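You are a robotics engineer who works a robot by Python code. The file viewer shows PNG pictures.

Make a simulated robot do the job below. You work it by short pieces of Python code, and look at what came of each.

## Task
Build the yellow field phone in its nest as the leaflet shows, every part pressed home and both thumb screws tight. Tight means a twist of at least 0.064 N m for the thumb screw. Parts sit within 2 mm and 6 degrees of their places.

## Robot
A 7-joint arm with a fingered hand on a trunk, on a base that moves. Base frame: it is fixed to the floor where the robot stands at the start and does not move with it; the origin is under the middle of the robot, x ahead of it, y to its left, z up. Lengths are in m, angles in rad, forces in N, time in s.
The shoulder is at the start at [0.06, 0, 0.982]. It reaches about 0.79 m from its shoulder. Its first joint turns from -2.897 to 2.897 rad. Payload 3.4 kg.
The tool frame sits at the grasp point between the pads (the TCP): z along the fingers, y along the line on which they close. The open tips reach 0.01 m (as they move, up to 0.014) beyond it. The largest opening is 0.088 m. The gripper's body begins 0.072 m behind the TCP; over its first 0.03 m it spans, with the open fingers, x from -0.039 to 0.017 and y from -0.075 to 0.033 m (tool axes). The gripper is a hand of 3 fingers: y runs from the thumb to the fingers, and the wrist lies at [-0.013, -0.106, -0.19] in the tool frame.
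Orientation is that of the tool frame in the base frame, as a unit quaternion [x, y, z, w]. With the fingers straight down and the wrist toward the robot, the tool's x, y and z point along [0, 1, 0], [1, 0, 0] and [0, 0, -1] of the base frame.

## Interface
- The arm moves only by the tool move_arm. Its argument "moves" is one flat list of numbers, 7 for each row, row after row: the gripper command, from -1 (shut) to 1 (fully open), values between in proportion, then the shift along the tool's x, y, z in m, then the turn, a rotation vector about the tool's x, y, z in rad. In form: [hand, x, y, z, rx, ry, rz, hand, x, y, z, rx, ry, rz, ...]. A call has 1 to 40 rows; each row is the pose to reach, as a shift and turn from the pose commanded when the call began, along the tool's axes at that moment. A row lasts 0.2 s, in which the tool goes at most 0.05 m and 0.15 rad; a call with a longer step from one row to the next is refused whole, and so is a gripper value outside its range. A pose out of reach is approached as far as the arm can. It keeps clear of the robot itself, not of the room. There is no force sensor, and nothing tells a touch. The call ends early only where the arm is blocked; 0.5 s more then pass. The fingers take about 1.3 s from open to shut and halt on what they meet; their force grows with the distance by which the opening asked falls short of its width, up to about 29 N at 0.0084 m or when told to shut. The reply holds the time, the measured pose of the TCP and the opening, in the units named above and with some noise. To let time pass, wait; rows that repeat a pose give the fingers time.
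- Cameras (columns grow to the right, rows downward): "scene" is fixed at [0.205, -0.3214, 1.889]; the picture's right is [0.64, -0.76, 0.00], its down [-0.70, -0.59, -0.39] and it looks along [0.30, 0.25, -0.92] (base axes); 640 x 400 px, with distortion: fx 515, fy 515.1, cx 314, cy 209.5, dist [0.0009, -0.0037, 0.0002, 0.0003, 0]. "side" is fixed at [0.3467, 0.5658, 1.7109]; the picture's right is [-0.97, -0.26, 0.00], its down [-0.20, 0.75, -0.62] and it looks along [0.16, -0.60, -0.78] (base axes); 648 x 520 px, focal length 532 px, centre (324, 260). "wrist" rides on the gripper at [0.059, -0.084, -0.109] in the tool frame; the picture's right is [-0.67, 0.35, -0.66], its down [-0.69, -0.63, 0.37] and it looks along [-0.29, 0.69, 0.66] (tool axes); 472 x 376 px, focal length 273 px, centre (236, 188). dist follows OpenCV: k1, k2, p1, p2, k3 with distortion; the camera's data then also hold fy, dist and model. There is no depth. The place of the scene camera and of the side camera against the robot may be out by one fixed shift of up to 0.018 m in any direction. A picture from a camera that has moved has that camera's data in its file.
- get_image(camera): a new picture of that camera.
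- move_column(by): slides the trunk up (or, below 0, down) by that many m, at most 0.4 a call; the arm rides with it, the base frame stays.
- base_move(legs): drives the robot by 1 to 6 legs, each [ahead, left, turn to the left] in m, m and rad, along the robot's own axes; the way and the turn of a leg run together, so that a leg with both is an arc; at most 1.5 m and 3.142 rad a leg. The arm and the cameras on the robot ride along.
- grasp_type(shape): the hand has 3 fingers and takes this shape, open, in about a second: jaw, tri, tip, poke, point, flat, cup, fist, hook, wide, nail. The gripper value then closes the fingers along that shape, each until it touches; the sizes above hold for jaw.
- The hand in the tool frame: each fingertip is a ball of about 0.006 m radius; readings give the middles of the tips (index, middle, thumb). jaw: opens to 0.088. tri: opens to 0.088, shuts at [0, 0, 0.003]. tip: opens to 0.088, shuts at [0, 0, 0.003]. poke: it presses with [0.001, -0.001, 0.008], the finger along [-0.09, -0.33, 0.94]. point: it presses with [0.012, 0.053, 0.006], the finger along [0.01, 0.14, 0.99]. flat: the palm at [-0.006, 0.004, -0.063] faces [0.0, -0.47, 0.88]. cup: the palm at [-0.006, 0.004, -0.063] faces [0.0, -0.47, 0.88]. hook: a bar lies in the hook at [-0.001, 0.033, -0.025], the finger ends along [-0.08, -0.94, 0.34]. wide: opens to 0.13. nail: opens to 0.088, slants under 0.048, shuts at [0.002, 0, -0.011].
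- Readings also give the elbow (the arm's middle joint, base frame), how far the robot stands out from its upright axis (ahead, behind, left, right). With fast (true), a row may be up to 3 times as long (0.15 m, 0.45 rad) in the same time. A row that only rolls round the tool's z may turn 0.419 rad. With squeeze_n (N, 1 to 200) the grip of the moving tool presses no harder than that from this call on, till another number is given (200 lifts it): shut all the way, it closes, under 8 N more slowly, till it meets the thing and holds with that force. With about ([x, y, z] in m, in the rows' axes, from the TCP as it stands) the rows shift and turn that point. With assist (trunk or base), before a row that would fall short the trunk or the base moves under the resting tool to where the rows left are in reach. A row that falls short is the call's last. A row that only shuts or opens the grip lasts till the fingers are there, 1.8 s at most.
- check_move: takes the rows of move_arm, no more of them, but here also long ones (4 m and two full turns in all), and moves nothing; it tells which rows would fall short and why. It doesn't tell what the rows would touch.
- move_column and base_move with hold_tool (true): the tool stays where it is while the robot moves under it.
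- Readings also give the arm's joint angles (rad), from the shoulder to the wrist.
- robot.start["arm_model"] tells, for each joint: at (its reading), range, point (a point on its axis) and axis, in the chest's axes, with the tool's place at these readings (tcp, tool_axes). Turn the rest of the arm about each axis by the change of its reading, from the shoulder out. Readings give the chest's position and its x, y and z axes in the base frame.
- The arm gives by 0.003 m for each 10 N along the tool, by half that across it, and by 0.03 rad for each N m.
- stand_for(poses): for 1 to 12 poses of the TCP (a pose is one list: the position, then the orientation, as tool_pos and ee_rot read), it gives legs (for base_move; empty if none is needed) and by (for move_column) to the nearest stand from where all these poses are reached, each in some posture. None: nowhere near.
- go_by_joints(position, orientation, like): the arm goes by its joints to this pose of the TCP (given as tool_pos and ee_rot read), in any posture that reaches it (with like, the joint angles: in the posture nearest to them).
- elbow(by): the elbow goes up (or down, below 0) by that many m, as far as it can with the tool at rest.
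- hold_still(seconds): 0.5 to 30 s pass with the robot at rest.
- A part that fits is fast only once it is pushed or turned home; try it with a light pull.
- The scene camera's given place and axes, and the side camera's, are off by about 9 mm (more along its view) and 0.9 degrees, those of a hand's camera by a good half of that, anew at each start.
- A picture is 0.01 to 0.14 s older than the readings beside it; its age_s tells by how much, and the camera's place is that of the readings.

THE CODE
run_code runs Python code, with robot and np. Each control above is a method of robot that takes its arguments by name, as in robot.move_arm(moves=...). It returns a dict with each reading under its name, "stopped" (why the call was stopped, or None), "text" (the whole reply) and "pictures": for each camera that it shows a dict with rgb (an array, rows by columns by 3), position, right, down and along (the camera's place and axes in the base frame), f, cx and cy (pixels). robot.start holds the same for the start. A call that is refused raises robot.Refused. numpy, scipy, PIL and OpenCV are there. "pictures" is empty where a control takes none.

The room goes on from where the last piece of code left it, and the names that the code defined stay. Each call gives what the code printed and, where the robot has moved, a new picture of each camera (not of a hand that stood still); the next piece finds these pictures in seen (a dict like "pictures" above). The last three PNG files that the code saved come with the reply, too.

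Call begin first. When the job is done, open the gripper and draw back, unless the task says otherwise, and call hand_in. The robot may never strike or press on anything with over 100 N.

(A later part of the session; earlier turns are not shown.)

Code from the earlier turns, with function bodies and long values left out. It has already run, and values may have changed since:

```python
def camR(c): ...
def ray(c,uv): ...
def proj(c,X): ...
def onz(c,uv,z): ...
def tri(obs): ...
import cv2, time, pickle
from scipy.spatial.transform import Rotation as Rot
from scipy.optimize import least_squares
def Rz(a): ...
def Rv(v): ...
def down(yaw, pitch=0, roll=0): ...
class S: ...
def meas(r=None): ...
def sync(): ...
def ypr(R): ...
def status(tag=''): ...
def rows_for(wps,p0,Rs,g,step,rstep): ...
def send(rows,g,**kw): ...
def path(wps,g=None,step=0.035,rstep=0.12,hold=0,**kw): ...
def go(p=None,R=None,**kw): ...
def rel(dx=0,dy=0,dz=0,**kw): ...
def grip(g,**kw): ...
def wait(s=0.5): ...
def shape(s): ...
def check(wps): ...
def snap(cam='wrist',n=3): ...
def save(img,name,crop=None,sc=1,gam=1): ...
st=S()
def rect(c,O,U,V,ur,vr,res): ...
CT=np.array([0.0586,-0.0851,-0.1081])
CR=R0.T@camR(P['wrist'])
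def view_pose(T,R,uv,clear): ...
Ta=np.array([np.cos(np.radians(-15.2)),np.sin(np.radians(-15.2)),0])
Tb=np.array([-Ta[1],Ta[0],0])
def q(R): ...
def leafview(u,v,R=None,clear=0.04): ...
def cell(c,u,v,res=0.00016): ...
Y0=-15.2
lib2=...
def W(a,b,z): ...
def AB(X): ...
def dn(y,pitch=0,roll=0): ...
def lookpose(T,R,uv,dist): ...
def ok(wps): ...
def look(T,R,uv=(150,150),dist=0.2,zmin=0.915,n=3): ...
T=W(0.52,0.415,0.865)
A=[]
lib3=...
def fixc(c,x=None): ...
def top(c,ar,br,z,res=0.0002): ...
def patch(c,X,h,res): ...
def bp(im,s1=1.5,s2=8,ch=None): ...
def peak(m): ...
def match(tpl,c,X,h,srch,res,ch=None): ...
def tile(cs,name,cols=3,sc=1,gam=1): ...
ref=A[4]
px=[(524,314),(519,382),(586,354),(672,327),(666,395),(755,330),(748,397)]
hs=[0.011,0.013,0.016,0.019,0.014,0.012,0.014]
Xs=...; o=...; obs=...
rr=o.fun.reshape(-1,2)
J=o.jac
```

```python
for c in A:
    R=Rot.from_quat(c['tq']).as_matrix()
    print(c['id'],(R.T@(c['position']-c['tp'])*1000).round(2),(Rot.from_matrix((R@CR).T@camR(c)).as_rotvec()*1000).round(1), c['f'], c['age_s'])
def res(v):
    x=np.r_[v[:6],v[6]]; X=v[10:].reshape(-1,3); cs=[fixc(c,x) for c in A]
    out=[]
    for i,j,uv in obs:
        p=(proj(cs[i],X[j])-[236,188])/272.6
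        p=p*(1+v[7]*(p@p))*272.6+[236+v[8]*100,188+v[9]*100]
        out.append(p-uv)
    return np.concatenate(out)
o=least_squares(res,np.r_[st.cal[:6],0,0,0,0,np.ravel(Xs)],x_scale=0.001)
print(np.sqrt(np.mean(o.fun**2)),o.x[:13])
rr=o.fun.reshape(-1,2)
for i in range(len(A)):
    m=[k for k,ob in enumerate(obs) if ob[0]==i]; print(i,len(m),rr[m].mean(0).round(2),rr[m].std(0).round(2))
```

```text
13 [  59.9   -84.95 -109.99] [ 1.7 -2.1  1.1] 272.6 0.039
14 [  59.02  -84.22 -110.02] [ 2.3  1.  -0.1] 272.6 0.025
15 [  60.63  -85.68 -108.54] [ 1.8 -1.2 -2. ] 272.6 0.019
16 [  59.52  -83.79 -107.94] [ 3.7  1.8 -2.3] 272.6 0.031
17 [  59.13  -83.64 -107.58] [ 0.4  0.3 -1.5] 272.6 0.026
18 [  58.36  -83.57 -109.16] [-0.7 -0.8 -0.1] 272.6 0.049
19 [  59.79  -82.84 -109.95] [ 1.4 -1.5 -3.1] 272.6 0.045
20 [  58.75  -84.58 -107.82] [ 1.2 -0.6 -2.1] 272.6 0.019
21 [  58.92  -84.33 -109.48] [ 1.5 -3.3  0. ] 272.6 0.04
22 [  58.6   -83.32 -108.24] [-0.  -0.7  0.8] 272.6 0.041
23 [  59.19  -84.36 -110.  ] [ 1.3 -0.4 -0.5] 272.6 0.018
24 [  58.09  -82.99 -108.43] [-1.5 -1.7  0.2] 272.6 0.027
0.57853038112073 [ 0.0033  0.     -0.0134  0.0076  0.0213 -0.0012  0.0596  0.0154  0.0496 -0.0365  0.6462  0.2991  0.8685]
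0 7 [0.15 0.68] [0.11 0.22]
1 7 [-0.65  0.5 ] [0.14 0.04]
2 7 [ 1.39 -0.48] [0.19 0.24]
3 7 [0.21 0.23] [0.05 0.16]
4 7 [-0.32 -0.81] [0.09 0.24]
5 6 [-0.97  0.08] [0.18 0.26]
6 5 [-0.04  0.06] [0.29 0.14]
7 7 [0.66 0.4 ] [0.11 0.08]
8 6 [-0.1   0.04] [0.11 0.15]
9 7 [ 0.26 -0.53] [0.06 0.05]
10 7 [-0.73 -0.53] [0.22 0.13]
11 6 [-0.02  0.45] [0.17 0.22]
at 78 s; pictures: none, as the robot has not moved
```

```python
CTm=np.mean([Rot.from_quat(c['tq']).as_matrix().T@(c['position']-c['tp']) for c in st.shots],0)
CRm=Rot.from_matrix([Rot.from_quat(c['tq']).as_matrix().T@camR(c) for c in st.shots]).mean().as_matrix()
print(CTm,CRm)
def blend(c,wp,wr):
    d=dict(c); R=Rot.from_quat(c['tq']).as_matrix()
    p2=c['tp']+R@CTm; R2=R@CRm
    d['position']=c['position']*(1-wp)+p2*wp
    R1=Rot.from_matrix(camR(c)).as_matrix()
    d['right'],d['down'],d['along']=(R1@Rv(wr*Rot.from_matrix(R1.T@R2).as_rotvec())).T
    return d
for wp,wr in [(0,0),(1,1),(0.5,0.5),(1,0),(0,1),(0.75,0.75),(0.25,0.25)]:
    B=[blend(c,wp,wr) for c in A]
    def res(v):
        x=np.r_[v[:6],0]; X=v[6:].reshape(-1,3); cs=[fixc(c,x) for c in B]
        return np.concatenate([proj(cs[i],X[j])-uv for i,j,uv in obs])
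    o=least_squares(res,np.r_[st.cal[:6],np.ravel(Xs)],x_scale=0.001)
    print(wp,wr,np.sqrt(np.mean(o.fun**2)).round(3),o.x[:6],AB(o.x[6:9]))
```

```text
[ 0.0589 -0.0842 -0.1093] [[-0.6694 -0.6861 -0.2848]
 [ 0.3491 -0.6289  0.6947]
 [-0.6558  0.3656  0.6605]]
0 0 0.619 [ 0.0022 -0.0015 -0.0006 -0.0113  0.0103 -0.0051] [0.5451 0.4581 0.8682]
1 1 0.755 [ 0.0051  0.0024  0.0002  0.0079 -0.0031  0.0063] [0.5455 0.4584 0.8701]
0.5 0.5 0.452 [ 0.0037  0.0007 -0.0001 -0.0009  0.0035  0.001 ] [0.5453 0.4582 0.8692]
1 0 0.651 [ 0.0047  0.0025 -0.0005  0.0074 -0.0007  0.0084] [0.5456 0.4584 0.8707]
0 1 0.613 [ 0.0026 -0.0014  0.0002 -0.0104  0.0076 -0.0071] [0.545  0.458  0.8676]
0.75 0.75 0.564 [0.0044 0.0016 0.0001 0.0037 0.0002 0.0037] [0.5454 0.4583 0.8696]
0.25 0.25 0.477 [ 0.003  -0.0004 -0.0004 -0.0059  0.0069 -0.002 ] [0.5452 0.4581 0.8687]
at 78 s; pictures: none, as the robot has not moved
```

```python
lib4=r'''
AM=robot.start['arm_model']
def fk(qs,r=None):
    r=r or st.last
    Rm=np.eye(3); t=np.zeros(3)
    for i in range(7):
        ax=np.array(AM['axis'][i]); ax/=np.linalg.norm(ax); pt=np.array(AM['point'][i])
        Ri=Rv(ax*(qs[i]-AM['at'][i])); ti=pt-Ri@pt
        t=Rm@ti+t; Rm=Rm@Ri
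    p=Rm@np.array(AM['tcp'])+t; R=Rm@np.array(AM['tool_axes']).T
    C=np.array(r['chest axes']).T
    return np.array(r['chest position'])+C@p,Rot.from_matrix(C@R).as_matrix()
def snap(cam='wrist',n=3):
    cs=[robot.get_image(camera=cam)['pictures'][cam] for i in range(n)]
    c=dict(cs[-1]); c['rgb']=np.mean([x['rgb'].astype(np.float32) for x in cs],0)
    c['cam']=cam; c['tp']=np.array(st.last['tool_pos']); c['tq']=np.array(st.last['ee_rot']); c['tips']=np.array(st.last['fingertips'])
    c['cp']=st.p.copy(); c['cR']=st.R.copy(); c['q']=np.array(st.last['joint angles']); c['fk']=fk(c['q'])
    st.shots.append(c); c['id']=len(st.shots)-1
    return c
'''
open('lib4.py','w').write(lib4); exec(lib4)
go(W(0.53,0.36,0.96),dn(0)); go(W(0.50,0.375,0.905),dn(0)); wait(0.5)
E=[]
p0=st.p.copy()
for d in [(0,0,0),(0,0,0),(1,0,0),(2,0,0),(3,0,0),(2,0,0),(1,0,0),(0,0,0),(0,1,0),(0,2,0),(0,3,0),(0,2,0),(0,1,0),(0,0,0),(0,0,-1),(0,0,-2),(0,0,-3),(0,0,-2),(0,0,-1),(0,0,0)]:
    go(p0+W(*d)/1000); wait(0.5); c=snap(n=2); E.append(c)
    R=Rot.from_quat(c['tq']).as_matrix(); Rc=camR(c)@CRm.T
    print(d,'tool',AB(c['tp']-p0)*1000//0.01/100,'cam',AB(c['position']-Rc@CTm-p0)*1000//0.01/100,'fk',AB(c['fk'][0]-p0)*1000//0.01/100,
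      (Rot.from_matrix(st.R.T@R).as_rotvec()*1000).round(1),(Rot.from_matrix(st.R.T@Rc).as_rotvec()*1000).round(1))
```

```text
(0, 0, 0) tool [-1.19  0.41  0.19] cam [-1.4   0.08 -0.14] fk [-0.54  2.2  -1.35] [ 3.6 -4.8  2.9] [ 2.1 -3.9  5. ]
(0, 0, 0) tool [-1.19  0.41  0.19] cam [-1.4   0.08 -0.14] fk [-0.54  2.2  -1.35] [ 3.6 -4.8  2.9] [ 2.2 -3.9  5. ]
(1, 0, 0) tool [0.3  1.44 0.09] cam [0.6  1.58 0.39] fk [ 0.55  2.24 -0.77] [ 3.6 -4.8  2.9] [ 2.7 -3.5  4.1]
(2, 0, 0) tool [1.94 1.88 0.59] cam [-0.99  0.28 -0.83] fk [ 1.6   2.11 -1.26] [ 3.6 -4.8  2.9] [ 3.4 -5.8  4.4]
(3, 0, 0) tool [1.58 0.54 0.19] cam [ 1.98  0.02 -0.34] fk [ 3.25  1.4  -1.39] [ 3.6 -4.8  2.9] [ 3.5 -4.1  6. ]
(2, 0, 0) tool [ 1.42 -0.02  0.09] cam [ 0.17  1.01 -0.28] fk [ 1.49  1.5  -1.28] [ 3.6 -4.8  2.9] [ 2.9 -2.4  5. ]
(1, 0, 0) tool [0.31 0.61 0.  ] cam [-0.67  1.52  0.1 ] fk [ 0.26  2.43 -1.46] [ 3.6 -4.8  2.9] [ 3.3 -4.4  4.8]
(0, 0, 0) tool [0.29 0.71 0.  ] cam [-0.69  1.53  0.09] fk [ 0.26  2.43 -1.46] [ 3.6 -4.8  2.9] [ 3.4 -4.3  4.8]
(0, 1, 0) tool [-1.11  2.82  1.69] cam [-2.56  1.43 -0.1 ] fk [ 0.15  2.91 -0.27] [ 3.6 -4.8  2.9] [ 2.9 -5.5  4.2]
(0, 2, 0) tool [-1.19  3.11 -0.2 ] cam [-1.18  1.33 -0.98] fk [ 0.12  3.79 -1.82] [ 3.6 -4.8  2.9] [ 2.4 -6.8  4.3]
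(0, 3, 0) tool [-0.16  3.49 -0.31] cam [ 0.61  3.15 -0.87] fk [ 1.25  5.26 -1.8 ] [ 3.6 -4.8  2.9] [ 1.5 -4.3  5.1]
(0, 2, 0) tool [ 0.4   3.74 -2.51] cam [-0.19  3.83 -1.74] fk [ 0.65  4.07 -1.72] [ 3.6 -4.8  2.9] [ 3.  -3.3  3.4]
(0, 1, 0) tool [ 0.34  1.66 -0.61] cam [-0.43  1.95  0.32] fk [ 0.91  3.56 -0.81] [ 3.6 -4.8  2.9] [ 2.8 -2.4  5.4]
(0, 0, 0) tool [ 0.51 -0.47  0.  ] cam [-0.12  0.88  0.52] fk [ 1.58  1.76 -1.42] [ 3.6 -4.8  2.9] [ 2.9 -4.1  4.5]
(0, 0, -1) tool [-0.4   0.21 -1.51] cam [ 1.14  0.4  -1.81] fk [ 1.37  2.09 -1.92] [ 3.6 -4.8  2.9] [ 3.1 -3.8  3.3]
(0, 0, -2) tool [-0.33  1.06 -3.2 ] cam [-0.58  0.62 -2.69] fk [ 0.57  1.64 -3.96] [ 3.6 -4.8  2.9] [ 2.2 -3.   4.8]
(0, 0, -3) tool [ 0.25  1.63 -3.61] cam [-0.38  1.09 -3.08] fk [ 1.34  1.7  -3.72] [ 3.6 -4.8  2.9] [ 2.2 -3.1  4.7]
(0, 0, -2) tool [ 0.25  1.63 -3.61] cam [-0.4   1.09 -3.09] fk [ 1.34  1.7  -3.72] [ 3.6 -4.8  2.9] [ 2.2 -3.   4.8]
(0, 0, -1) tool [ 0.49  0.35 -1.1 ] cam [-1.53  1.63 -1.93] fk [ 1.11  2.05 -2.63] [ 3.6 -4.8  2.9] [ 3.1 -3.5  3.9]
(0, 0, 0) tool [ 0.59  1.52 -0.71] cam [-0.6   0.12 -1.69] fk [ 0.97  1.72 -1.61] [ 3.6 -4.8  2.9] [ 4.2 -4.2  3.4]
at 101 s; pictures: scene, wrist, side
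```

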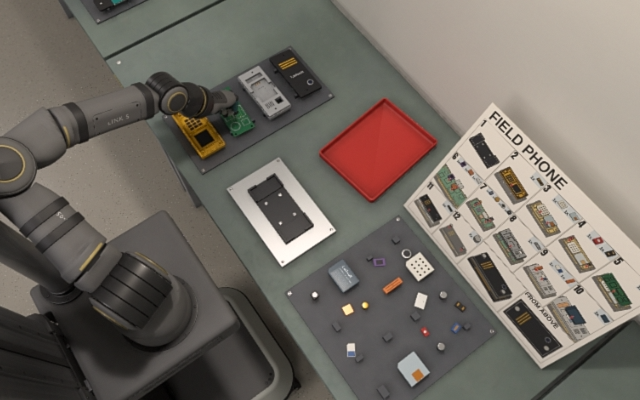

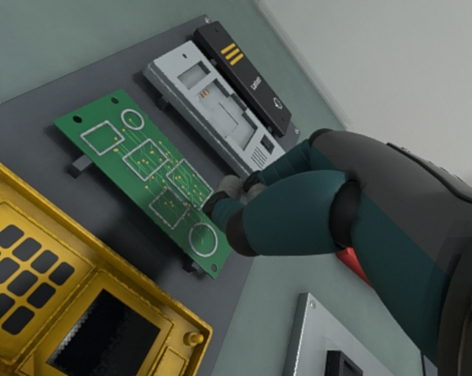

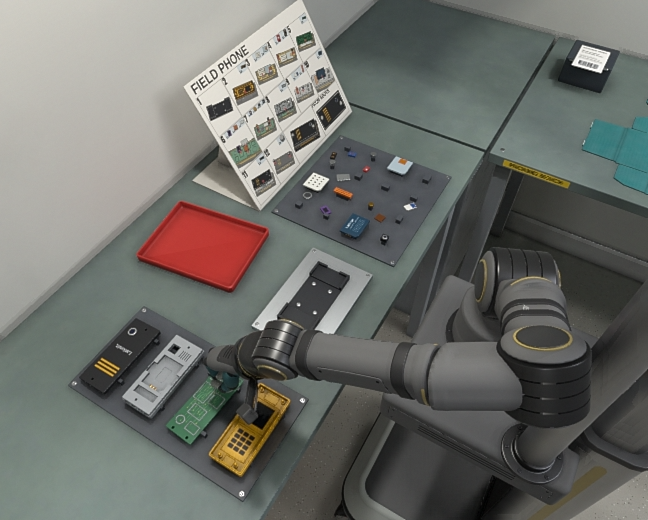

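```python
def campose(p,R,c):
    d=dict(c); d['position']=p+R@CTm; d['right'],d['down'],d['along']=(R@CRm).T; return d
B=[blend(c,0.5,1) for c in A]
def res(v):
    x=np.r_[v[:6],0]; X=v[6:].reshape(-1,3); cs=[fixc(c,x) for c in B]
    return np.concatenate([proj(cs[i],X[j])-uv for i,j,uv in obs])
o=least_squares(res,np.r_[st.cal[:6],np.ravel(Xs)],x_scale=0.001); st.cal=np.r_[o.x[:6],0]; Xs=list(o.x[6:].reshape(-1,3)); print(st.cal,np.sqrt(np.mean(o.fun**2)))
e0=campose(E[0]['cp'],Rot.from_quat(E[0]['tq']).as_matrix(),E[0])
for c in E:
    cc=campose(c['cp'],Rot.from_quat(c['tq']).as_matrix(),c)
    ob=[]
    for j in (0,1,2,4,6):
        tpl=bp(patch(e0,Xs[j],hs[j]*0.8,0.0002),ch=0)
        mx,uv,X2=match(tpl,cc,Xs[j],hs[j]*0.8,0.004,0.0002,ch=0)
        if mx>0.7: ob.append((Xs[j],uv))
    def r2(v):
        f=fixc(cc); f['position']=f['position']+v
        return np.concatenate([proj(f,X)-uv for X,uv in ob])
    o2=least_squares(r2,np.zeros(3),x_scale=0.001)
    print((AB(c['cp']-p0)*1000).round(1),(AB(c['cp']-p0+o2.x)*1000).round(2),len(ob),np.sqrt(np.mean(o2.fun**2)).round(2))
```

```text
[ 0.0039  0.0007  0.0003 -0.0005  0.0023 -0.      0.    ] 0.5130471355582766
[0. 0. 0.] [-0.    0.01  0.  ] 5 0.03
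[0. 0. 0.] [-0.02  0.01  0.04] 5 0.04
[ 1. -0.  0.] [0.81 0.09 0.53] 5 0.11
[2. 0. 0.] [ 2.   -0.07 -0.01] 5 0.05
[ 3. -0.  0.] [ 3.03 -0.25 -0.39] 5 0.05
[2. 0. 0.] [ 1.91 -0.19  0.16] 5 0.04
[ 1. -0.  0.] [ 0.61 -0.1  -0.12] 5 0.1
[0. 0. 0.] [ 0.57 -0.08 -0.09] 5 0.11
[-0.  1.  0.] [-0.04  0.87  0.51] 5 0.09
[-0.  2.  0.] [ 0.56  1.77 -0.6 ] 5 0.1
[-0.  3.  0.] [ 1.32  2.96 -1.  ] 5 0.1
[-0.  2.  0.] [ 0.95  2.48 -0.38] 5 0.09
[-0.  1.  0.] [ 1.    1.08 -0.09] 5 0.08
[0. 0. 0.] [ 1.35  0.01 -0.36] 5 0.14
[ 0.  0. -1.] [ 1.25 -0.04 -1.12] 5 0.14
[ 0.  0. -2.] [ 0.99 -0.45 -2.6 ] 5 0.1
[ 0.  0. -3.] [ 1.1  -0.07 -2.92] 5 0.08
[ 0.  0. -2.] [ 1.14 -0.08 -2.91] 5 0.1
[ 0.  0. -1.] [ 1.35  0.28 -1.26] 5 0.1
[0. 0. 0.] [ 1.02 -0.17 -0.68] 5 0.13
at 101 s; pictures: none, as the robot has not moved
```

```python
go(W(0.55,0.33,1.02),dn(10))
st.last=robot.base_move(legs=[[-0.08,-0.05,0]]); sync()
st.last=robot.move_column(by=-0.04); sync(); print(st.last['text'])
go(W(0.50,0.33,0.99),dn(0)); 
A2=[]
c=look(W(0.52,0.415,0.868),dn(10,-10),(150,150),0.2,zmin=0.93); A2.append(c)
Tsh=W(0.44,0.415,0.865)
for y,pt,ro,uv,d in [(0,-20,0,(130,170),0.2),(45,-25,0,(130,150),0.2),(90,-20,0,(130,150),0.2),(-50,-20,0,(140,150),0.2)]:
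    c=look(Tsh,dn(y,pt,ro),uv,d,zmin=0.93)
    if c: A2.append(c)
tile(A2,'a.png')
```

```text
time_s: 105.0
tool_pos: [0.5264, 0.1481, 0.9788]
ee_rot: [0.74, 0.672, -0.003, 0.001]
finger_gap: 0.0805
shape: fist
fingertips: [[0.0049, -0.0052, -0.0486], [-0.0079, -0.0062, -0.0481], [0.0172, 0.0147, -0.0155]]
joint angles: [1.251, -0.679, 1.576, 1.913, 0.768, 0.661, -0.105]
elbow: [0.1162, 0.1707, 1.2293]
trunk travel left (down, up): [-0.496, 0.094]
robot x, y, heading: [0.0316, 0.0227, -0.264]
stands out: [0.483, 0.277, 0.31, 0.267]
chest position: [0.0308, 0.0241, 1.0234]
chest axes: [[0.965, -0.2622, 0.0006], [0.2622, 0.965, -0.0011], [-0.0003, 0.0012, 1.0]]
shot 45 abz [0.4907 0.346  0.9338] dist 0.215 elbow [0.1258 0.2343 1.1809] q [1.611, -0.876, 1.881, 1.538, 0.838, 0.883, 0.014]
shot 46 abz [0.4334 0.3527 0.9332] dist 0.205 elbow [0.1059 0.2404 1.1818] q [1.513, -0.888, 1.824, 1.541, 0.787, 1.107, 0.267]
shot 47 abz [0.4834 0.3568 0.9313] dist 0.205 elbow [0.1939 0.2223 1.1692] q [1.951, -0.915, 2.142, 1.155, 0.843, 1.244, -0.508]
shot 48 abz [0.5118 0.3987 0.9301] dist 0.205 elbow [0.2544 0.2094 1.1141] q [2.208, -1.15, 2.166, 0.63, 1.127, 1.475, -1.155]
shot 49 abz [0.3739 0.3888 0.9337] dist 0.21 elbow [0.0599 0.2753 1.1203] q [1.332, -1.204, 1.55, 1.463, 0.929, 1.524, 1.201]
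at 120 s; pictures: scene, wrist, side, a.png
```

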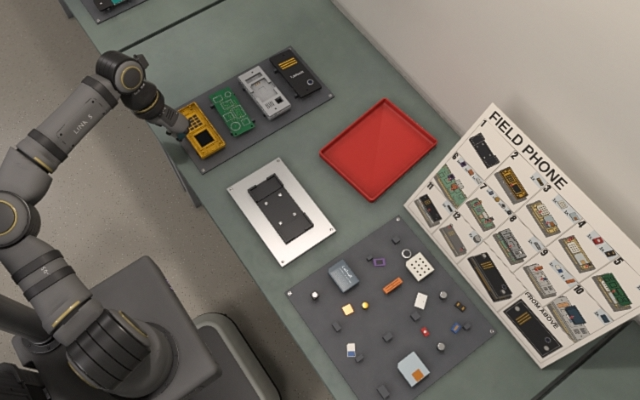

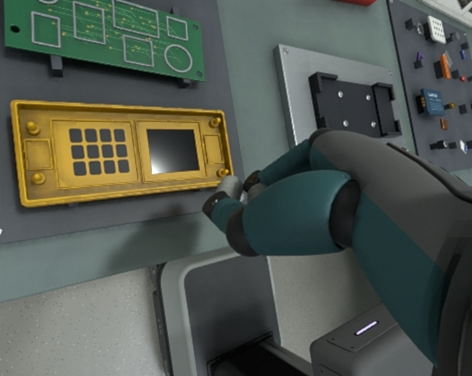

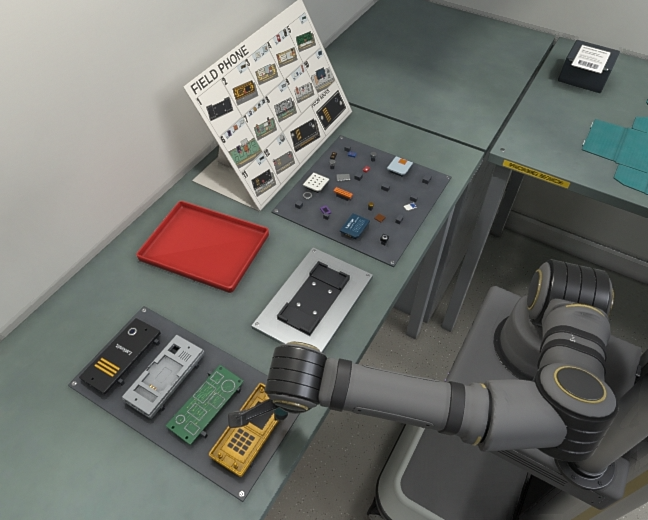

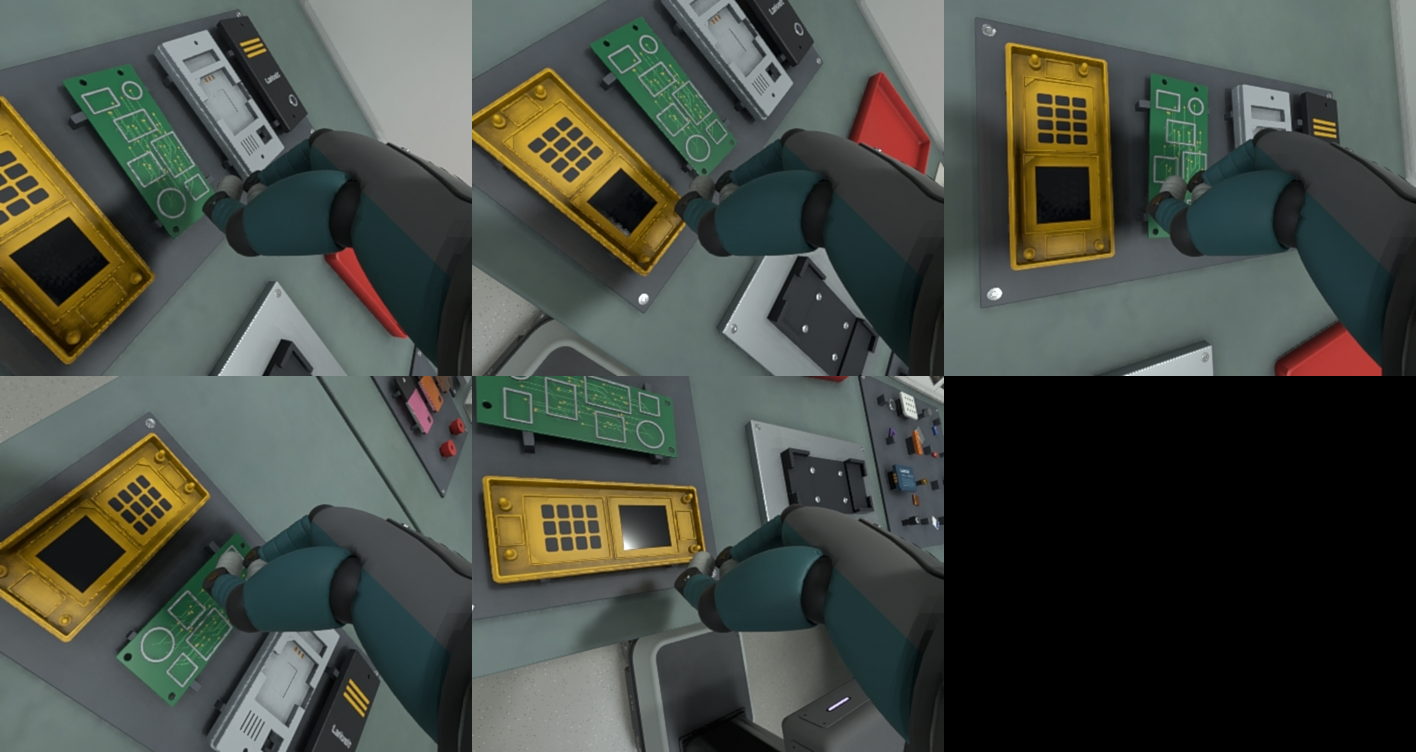

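```python
go(W(0.48,0.25,0.97),dn(-10,-10))
Tn=W(0.482,0.144,0.858)
N=[]
for y,pt,ro,uv,d in [(0,0,0,(130,160),0.21),(0,-25,0,(130,170),0.2),(45,-25,0,(130,150),0.2),(90,-15,0,(130,150),0.2),(130,-15,0,(130,160),0.2),(60,0,0,(130,150),0.2),(-45,-20,0,(130,150),0.2),(-90,-15,0,(130,150),0.2),(-130,-15,0,(120,180),0.2)]:
    c=look(Tn,dn(y,pt,ro),uv,d,zmin=0.92)
    if c: N.append(c)
tile(N,'a.png')
```

```text
shot 50 abz [0.4455 0.0767 0.9209] dist 0.21 elbow [0.0788 0.1401 1.2605] q [1.227, -0.461, 1.23, 2.405, 1.073, 0.41, -0.789]
shot 51 abz [0.4821 0.0818 0.9216] dist 0.2 elbow [0.1868 0.1674 1.2235] q [2.004, -0.66, 1.813, 1.843, 0.792, 1.021, -0.463]
shot 52 abz [0.5254 0.0858 0.9243] dist 0.205 elbow [0.2291 0.1387 1.2125] q [2.339, -0.688, 2.121, 1.552, 0.806, 1.157, -1.168]
shot 53 abz [0.5538 0.1221 0.9215] dist 0.205 elbow [0.2668 0.1365 1.1794] q [2.482, -0.85, 2.176, 1.3, 1.059, 1.457, -1.929]
shot 54 abz [0.5445 0.1739 0.9235] dist 0.205 elbow [0.2802 0.1525 1.1523] q [2.457, -0.976, 2.192, 1.052, 1.011, 1.714, -2.382]
shot 55 abz [0.523  0.0701 0.9216] dist 0.215 elbow [0.2385 0.1254 1.2161] q [2.393, -0.686, 1.983, 1.791, 1.365, 1.304, -1.929]
shot 56 abz [0.4197 0.1047 0.9231] dist 0.205 elbow [0.1141 0.2638 1.1411] q [1.534, -1.131, 1.342, 2.152, 1.021, 1.215, 0.216]
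shot 57 abz [0.4102 0.1659 0.9215] dist 0.205 elbow [0.093  0.2729 1.1239] q [1.456, -1.196, 1.431, 1.944, 0.803, 1.452, 1.309]
shot 58 abz [0.4357 0.1855 0.9235] dist 0.2 elbow [0.1495 0.2597 1.1362] q [1.703, -1.117, 1.597, 1.635, 0.782, 1.709, 2.077]
at 145 s; pictures: scene, wrist, side, a.png
```

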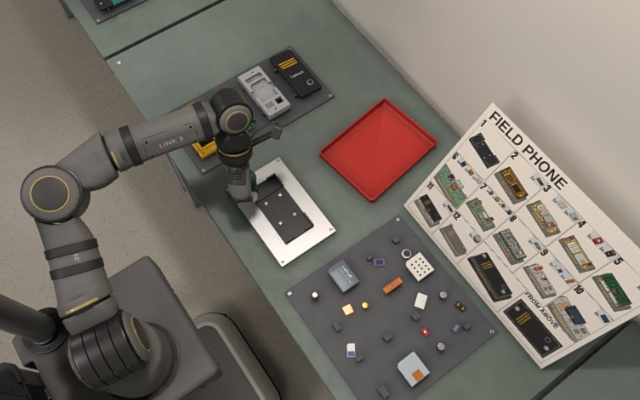

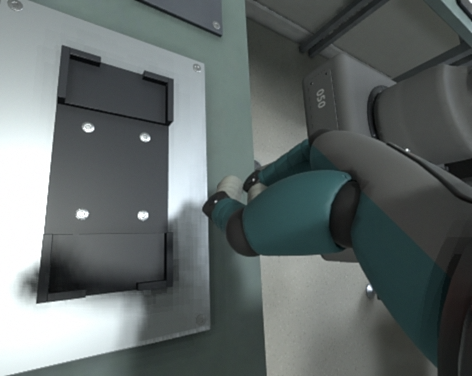

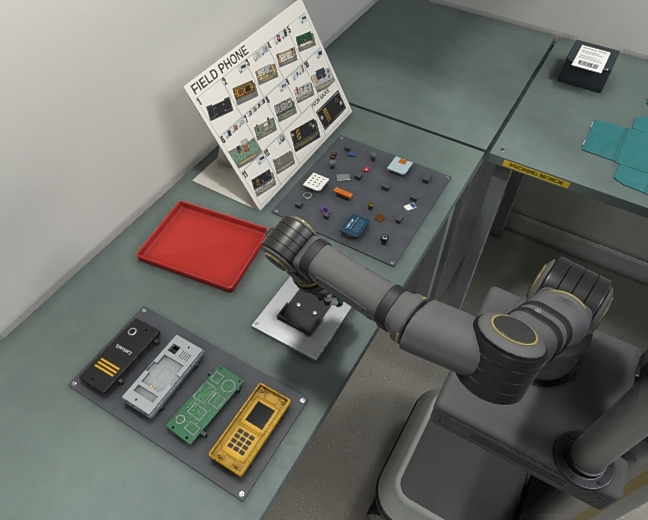

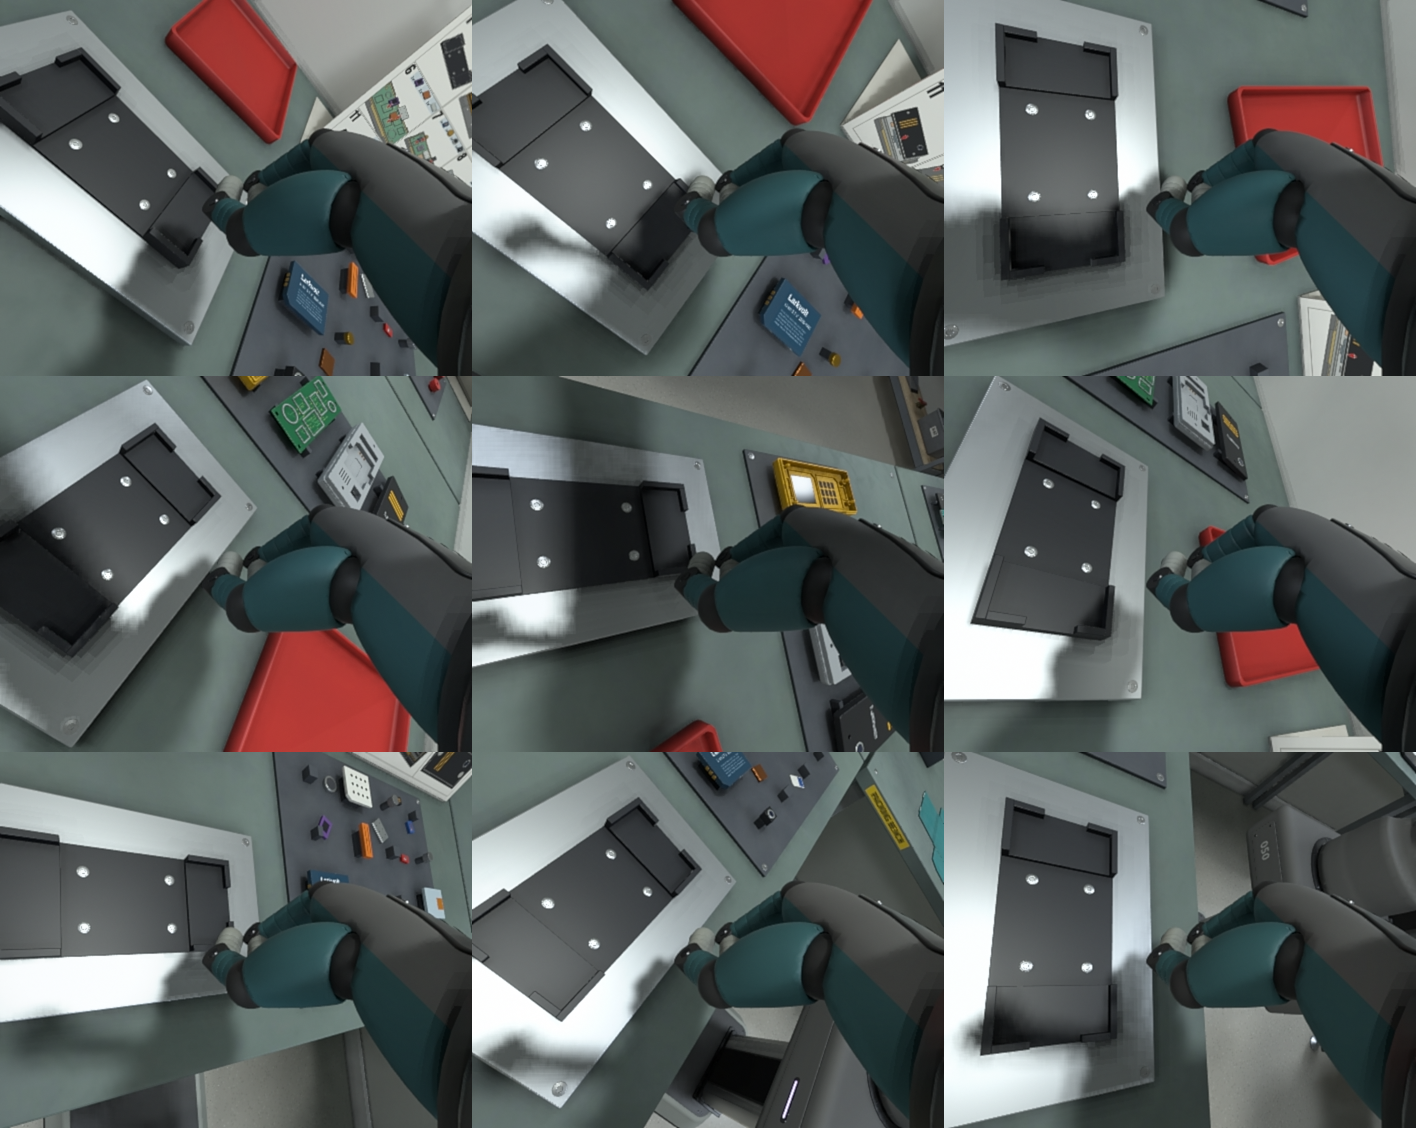

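```python
path([(W(0.46,0.15,0.96),dn(-60,-15)),(W(0.48,0.0,0.96),dn(0,-15))])
M=[]
for (a,b),y,pt,uv,d in [((0.48,-0.08),0,-20,(130,170),0.2),((0.48,-0.08),60,-20,(130,150),0.2),((0.47,-0.2),45,-20,(130,150),0.2),((0.47,-0.2),-10,-20,(130,170),0.2),
   ((0.58,-0.22),-10,-10,(130,170),0.2),((0.60,-0.10),0,-15,(130,170),0.2),((0.58,-0.10),-60,-20,(130,150),0.2),((0.58,-0.22),-60,-15,(130,150),0.2),((0.48,-0.2),-90,-15,(130,150),0.2),((0.48,-0.08),-90,-15,(130,150),0.2)]:
    c=look(W(a,b,0.86),dn(y,pt),uv,d,zmin=0.925)
    if c: M.append(c)
tile(M,'a.png')
```

```text
shot 59 abz [ 0.4734 -0.1423  0.9282] dist 0.205 elbow [0.2367 0.0647 1.2345] q [2.726, -0.571, 2.002, 1.759, 0.833, 1.005, -1.014]
shot 60 abz [ 0.5341 -0.13    0.9251] dist 0.205 elbow [0.319  0.0627 1.1389] q [2.859, -1.079, 1.794, 1.274, 1.309, 1.635, -1.969]
  no: would fall short: row 1 (row 1: joint 1 at its end (1 is at the shoulder); short by 0.128 m and 0.244 rad; another posture of the arm reaches the last pose; with assist the robot looks for a place from which the rows are
  no: would fall short: row 1 (row 1: joint 1 at its end (1 is at the shoulder); short by 0.117 m and 0.942 rad; another posture of the arm reaches the last pose; with assist the robot looks for a place from which the rows are
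  no: would fall short: row 1 (row 1: joint 1 at its end (1 is at the shoulder); short by 0.141 m and 1.169 rad; another posture of the arm reaches the last pose; with assist the robot looks for a place from which the rows are
  no: would fall short: row 1 (row 1: joint 1 at its end (1 is at the shoulder); short by 0.048 m and 0.803 rad; another posture of the arm reaches the last pose; with assist the robot looks for a place from which the rows are
shot 61 abz [ 0.5097 -0.1218  0.9251] dist 0.205 elbow [0.2956 0.1487 1.1271] q [2.484, -1.166, 1.527, 1.676, 1.162, 1.274, 0.017]
shot 62 abz [ 0.5056 -0.2355  0.9281] dist 0.21 elbow [0.322  0.0781 1.1303] q [2.803, -1.145, 1.609, 1.524, 1.194, 1.175, -0.14]
shot 63 abz [ 0.4078 -0.1763  0.9281] dist 0.21 elbow [0.2827 0.1674 1.1279] q [2.396, -1.162, 1.391, 2.009, 1.021, 1.182, 0.297]
shot 64 abz [ 0.4078 -0.0563  0.9281] dist 0.21 elbow [0.2026 0.2396 1.1326] q [1.939, -1.171, 1.323, 2.152, 0.885, 1.229, 0.618]
at 165 s; pictures: scene, wrist, side, a.png
```

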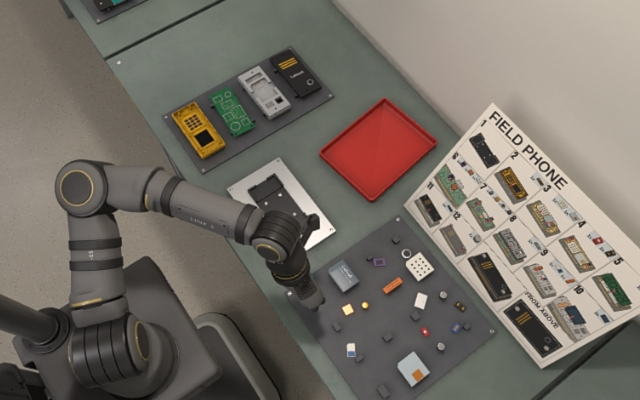

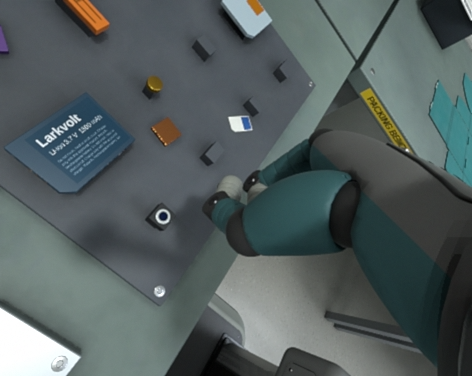

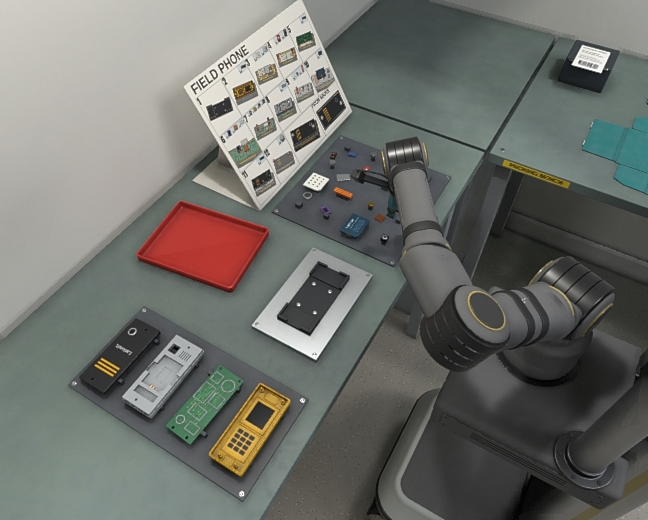

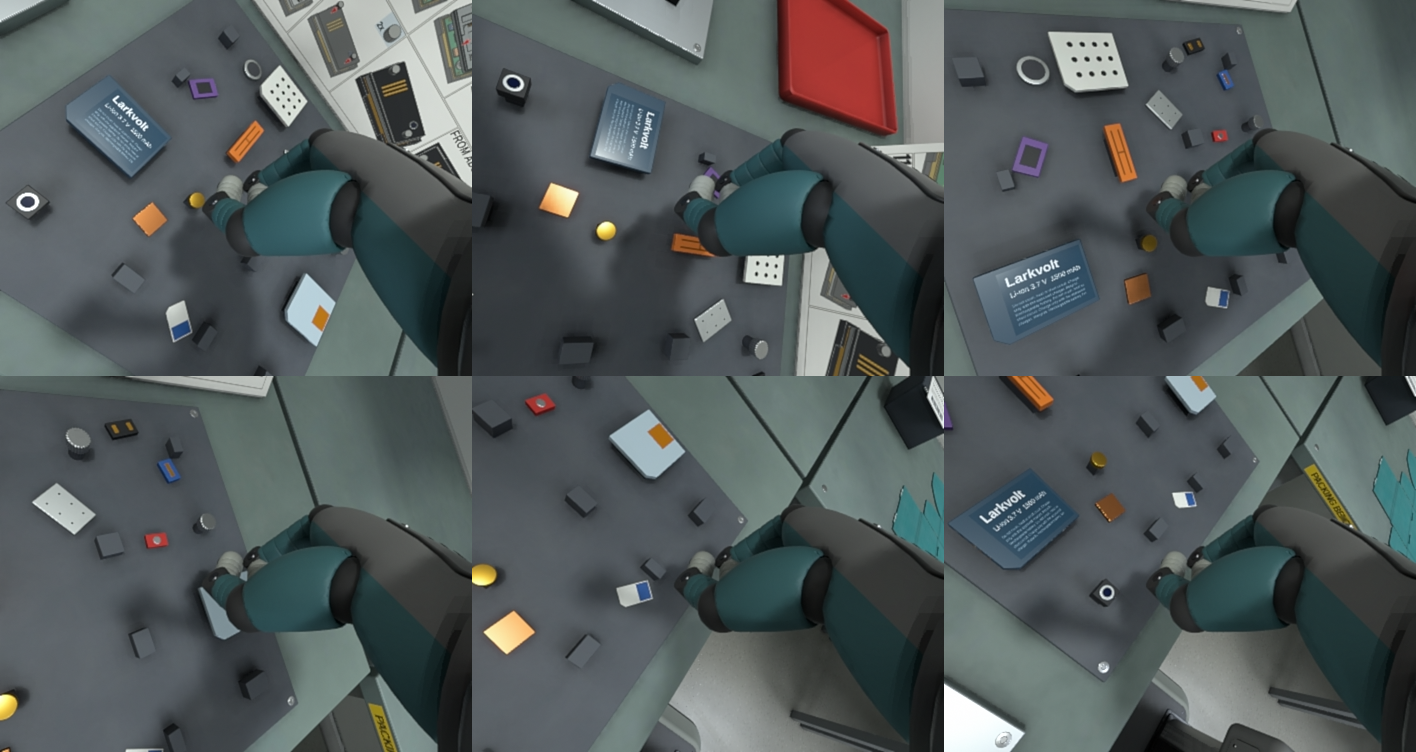

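```python
go(W(0.55,-0.02,1.02),dn(-10,0)); print(st.last['joint angles'],AB(np.array(st.last['elbow'])))
st.last=robot.elbow(by=0.2); status(); print(st.last['joint angles'],AB(np.array(st.last['elbow'])))
```

```text
[2.025, -0.614, 1.534, 1.81, 0.986, 0.836, -0.62] [0.1787 0.1473 1.2401]
 t 169.4 p [ 0.5274 -0.1649  1.0205] ypr [-24.91   0.16   0.03] err mm [ 1.9 -1.4  0.5] rot mrad [-3.  1. -5.] gap 0.0805 stop None
[2.094, -0.29, 1.806, 1.812, 0.492, 0.646, -0.316] [0.156  0.0847 1.2699]
at 169 s; pictures: scene, wrist, side
```

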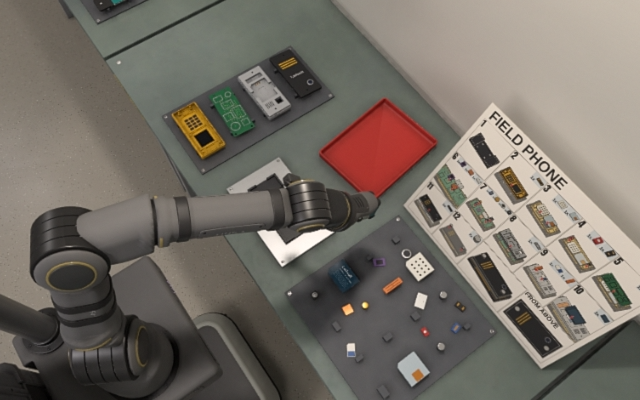

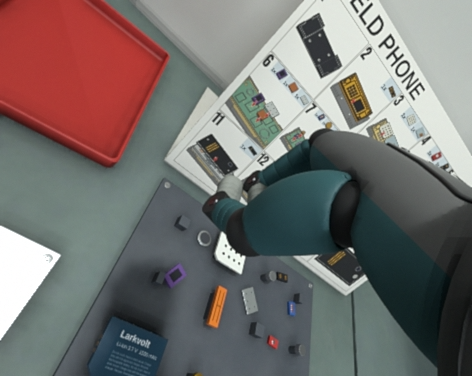

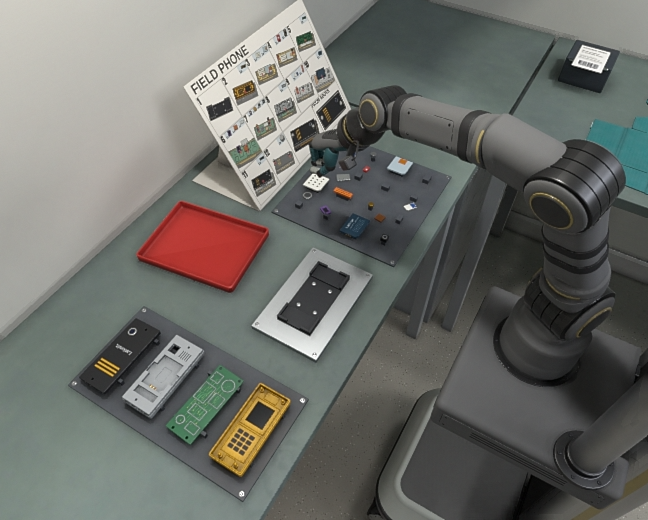

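```python
def joints(p,R,like):
    st.last=robot.go_by_joints(position=[float(x) for x in p],orientation=[float(x) for x in Rot.from_matrix(R).as_quat()],like=[float(x) for x in like])
    st.p=np.array(p,float); st.R=R.copy()
    if st.last['stopped']: print(st.last['text']); sync()
    status(); print(st.last['joint angles'],AB(np.array(st.last['elbow'])))
joints(W(0.55,-0.02,1.04),dn(-10,0),[0.1,0.25,-0.15,1.8,0.3,0.6,-0.2])
for (a,b),y,pt,uv,d in [((0.47,-0.2),45,-20,(130,150),0.2),((0.47,-0.2),-10,-20,(130,170),0.2),
   ((0.58,-0.22),-10,-10,(130,170),0.2),((0.60,-0.10),0,-15,(130,170),0.2)]:
    c=look(W(a,b,0.86),dn(y,pt),uv,d,zmin=0.925)
    if c: M.append(c)
tile(M[6:],'a.png',cols=2)
```

```text
t 173.2 p [ 0.5257 -0.1637  1.0415] ypr [-25.16   0.22   0.13] err mm [ 0.2 -0.2  1.5] rot mrad [-4.  2. -1.] gap 0.0805 stop None
[-0.054, 0.072, -0.19, 1.772, -0.016, 0.653, 0.052] [0.1401 0.0248 1.2799]
shot 65 abz [ 0.5093 -0.2623  0.9251] dist 0.205 elbow [ 0.2596 -0.0954  1.1733] q [0.595, 0.822, -0.154, 0.979, 0.419, 1.344, -1.581]
shot 66 abz [ 0.4527 -0.2602  0.9282] dist 0.205 elbow [ 0.2142 -0.0473  1.2374] q [0.449, 0.492, -0.374, 1.527, 0.426, 0.939, -0.799]
shot 67 abz [ 0.5511 -0.2782  0.926 ] dist 0.205 elbow [ 0.2562 -0.0664  1.1941] q [0.466, 0.731, -0.325, 1.185, 0.562, 0.892, -0.771]
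shot 68 abz [ 0.5875 -0.1623  0.9273] dist 0.205 elbow [ 0.2663 -0.0205  1.2056] q [0.236, 0.684, -0.304, 1.234, 0.438, 0.93, -0.646]
at 183 s; pictures: scene, wrist, side, a.png
```

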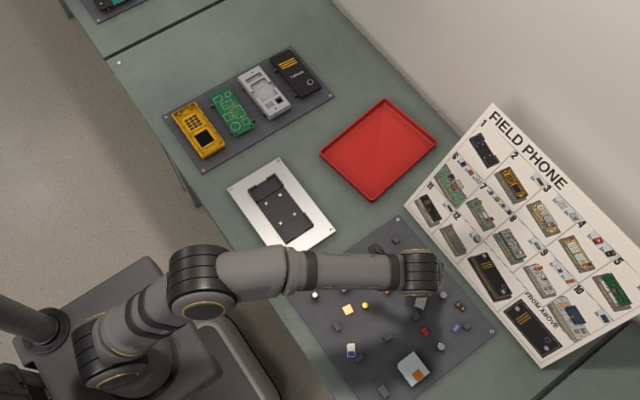

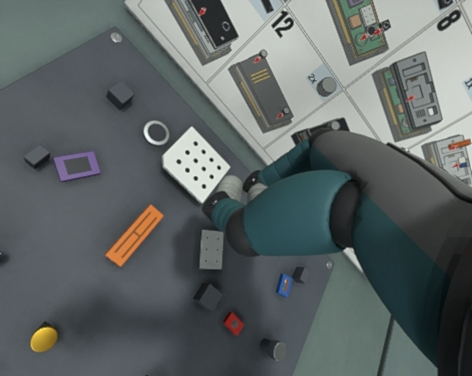

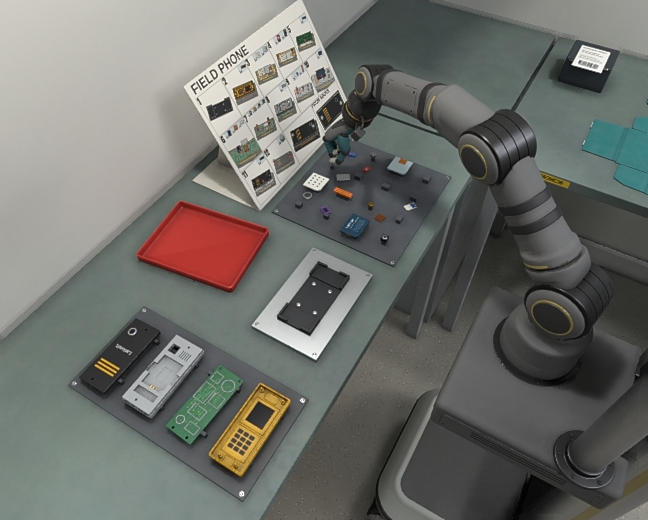

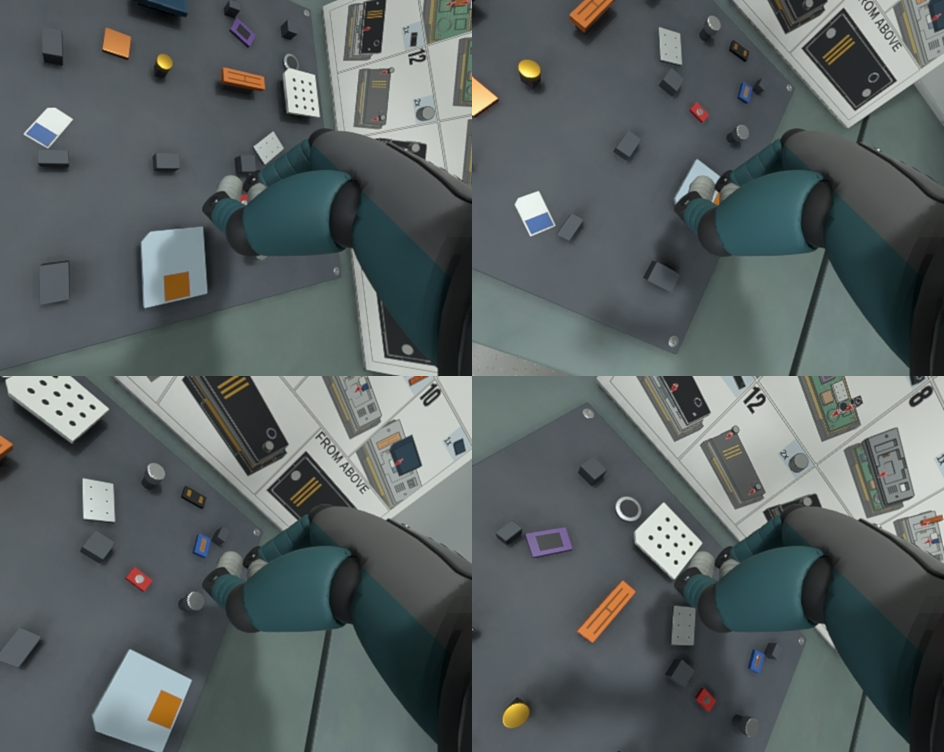

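```python
lib5=r'''
def prior(c):
    R1=Rot.from_quat(c['tq']); R2=Rot.from_matrix(camR(c)@CRm.T)
    R=(R1*Rot.from_rotvec(0.3*(R1.inv()*R2).as_rotvec())).as_matrix()
    p=0.5*(c['tp']+c['position']-R@CTm)
    return p,R
def tpose(c):
    if 'P' in c: return c['P'],c['Rt']
    if 'pr' not in c: c['pr']=prior(c)
    return c['pr']
def camof(p,R,x=None):
    x=st.cal if x is None else x
    R2=R@CRm@Rv(x[3:6])
    return dict(position=p+R@(CTm+CRm@x[:3]),right=R2[:,0],down=R2[:,1],along=R2[:,2],f=272.6*(1+x[6]),cx=236.,cy=188.)
def fixc(c,x=None):
    if c.get('cam','wrist')!='wrist': return c
    d=camof(*tpose(c),x); d['rgb']=c['rgb']; return d
def grid(im,ar,br,res,step=0.01,lab=2,col=(255,255,0),alpha=0.35):
    im=np.clip(im,0,255).astype(np.uint8).copy(); ov=im.copy()
    for k in range(int(np.ceil(ar[0]/step)),int(np.floor(ar[1]/step))+1):
        y=int(round((ar[1]-k*step)/res)); cv2.line(ov,(0,y),(im.shape[1],y),col,1)
    for k in range(int(np.ceil(br[0]/step)),int(np.floor(br[1]/step))+1):
        x=int(round((br[1]-k*step)/res)); cv2.line(ov,(x,0),(x,im.shape[0]),col,1)
    im=cv2.addWeighted(ov,alpha,im,1-alpha,0)
    for k in range(int(np.ceil(ar[0]/step)),int(np.floor(ar[1]/step))+1):
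        if k%lab==0: cv2.putText(im,'%d'%round(k*step*1000),(2,int(round((ar[1]-k*step)/res))-2),cv2.FONT_HERSHEY_SIMPLEX,0.4,col,1,cv2.LINE_AA)
    for k in range(int(np.ceil(br[0]/step)),int(np.floor(br[1]/step))+1):
        if k%lab==0: cv2.putText(im,'%d'%round(k*step*1000),(int(round((br[1]-k*step)/res))+2,12),cv2.FONT_HERSHEY_SIMPLEX,0.4,col,1,cv2.LINE_AA)
    return im
'''
open('lib5.py','w').write(lib5); exec(lib5)
# hand mask for the fist
hm=np.zeros((376,472),np.uint8)
cv2.fillPoly(hm,[np.array([(196,205),(216,170),(255,165),(312,123),(350,128),(420,158),(472,180),(472,376),(430,376),(385,310),(345,255),(235,264),(215,235)])],1)
def vis(c,X,m=hm,b=6):
    f=fixc(c); uv=proj(f,X); dep=(X-f['position'])@f['along']
    u=np.clip(uv[...,0],0,471).astype(int); v=np.clip(uv[...,1],0,375).astype(int)
    return (dep>0.02)&(uv[...,0]>b)&(uv[...,0]<472-b)&(uv[...,1]>b)&(uv[...,1]<376-b)&(m[v,u]==0)
def gridX(ar,br,z,res):
    us=np.arange(-br[1],-br[0],res); vs=np.arange(ar[1],ar[0],-res)
    return np.array([0,0,z])+us[None,:,None]*(-Tb)+vs[:,None,None]*Ta
def mosaic(cs,ar,br,z,res,pw=4):
    X=gridX(ar,br,z,res); acc=0;ws=0
    for c in cs:
        f=fixc(c); d=f['position']-X; dist=np.linalg.norm(d,axis=-1)
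        w=vis(c,X)*(d[...,2]/dist/dist*0.2)**pw+1e-12
        acc=acc+top(c,ar,br,z,res)*w[...,None]; ws=ws+w
    return acc/ws[...,None]
ar,br=(0.37,0.70),(-0.34,0.0)
save(grid(mosaic(M,ar,br,0.851,0.0003,12),ar,br,0.0003),'a.png')
ar,br=(0.40,0.56),(0.03,0.26)
save(grid(mosaic(N,ar,br,0.860,0.0002),ar,br,0.0002),'b.png')
ar,br=(0.39,0.49),(0.32,0.51)
save(grid(mosaic(A2+A[:6],ar,br,0.867,0.00015),ar,br,0.00015),'c.png')
```

```text
at 183 s; pictures: a.png, b.png, c.png
```

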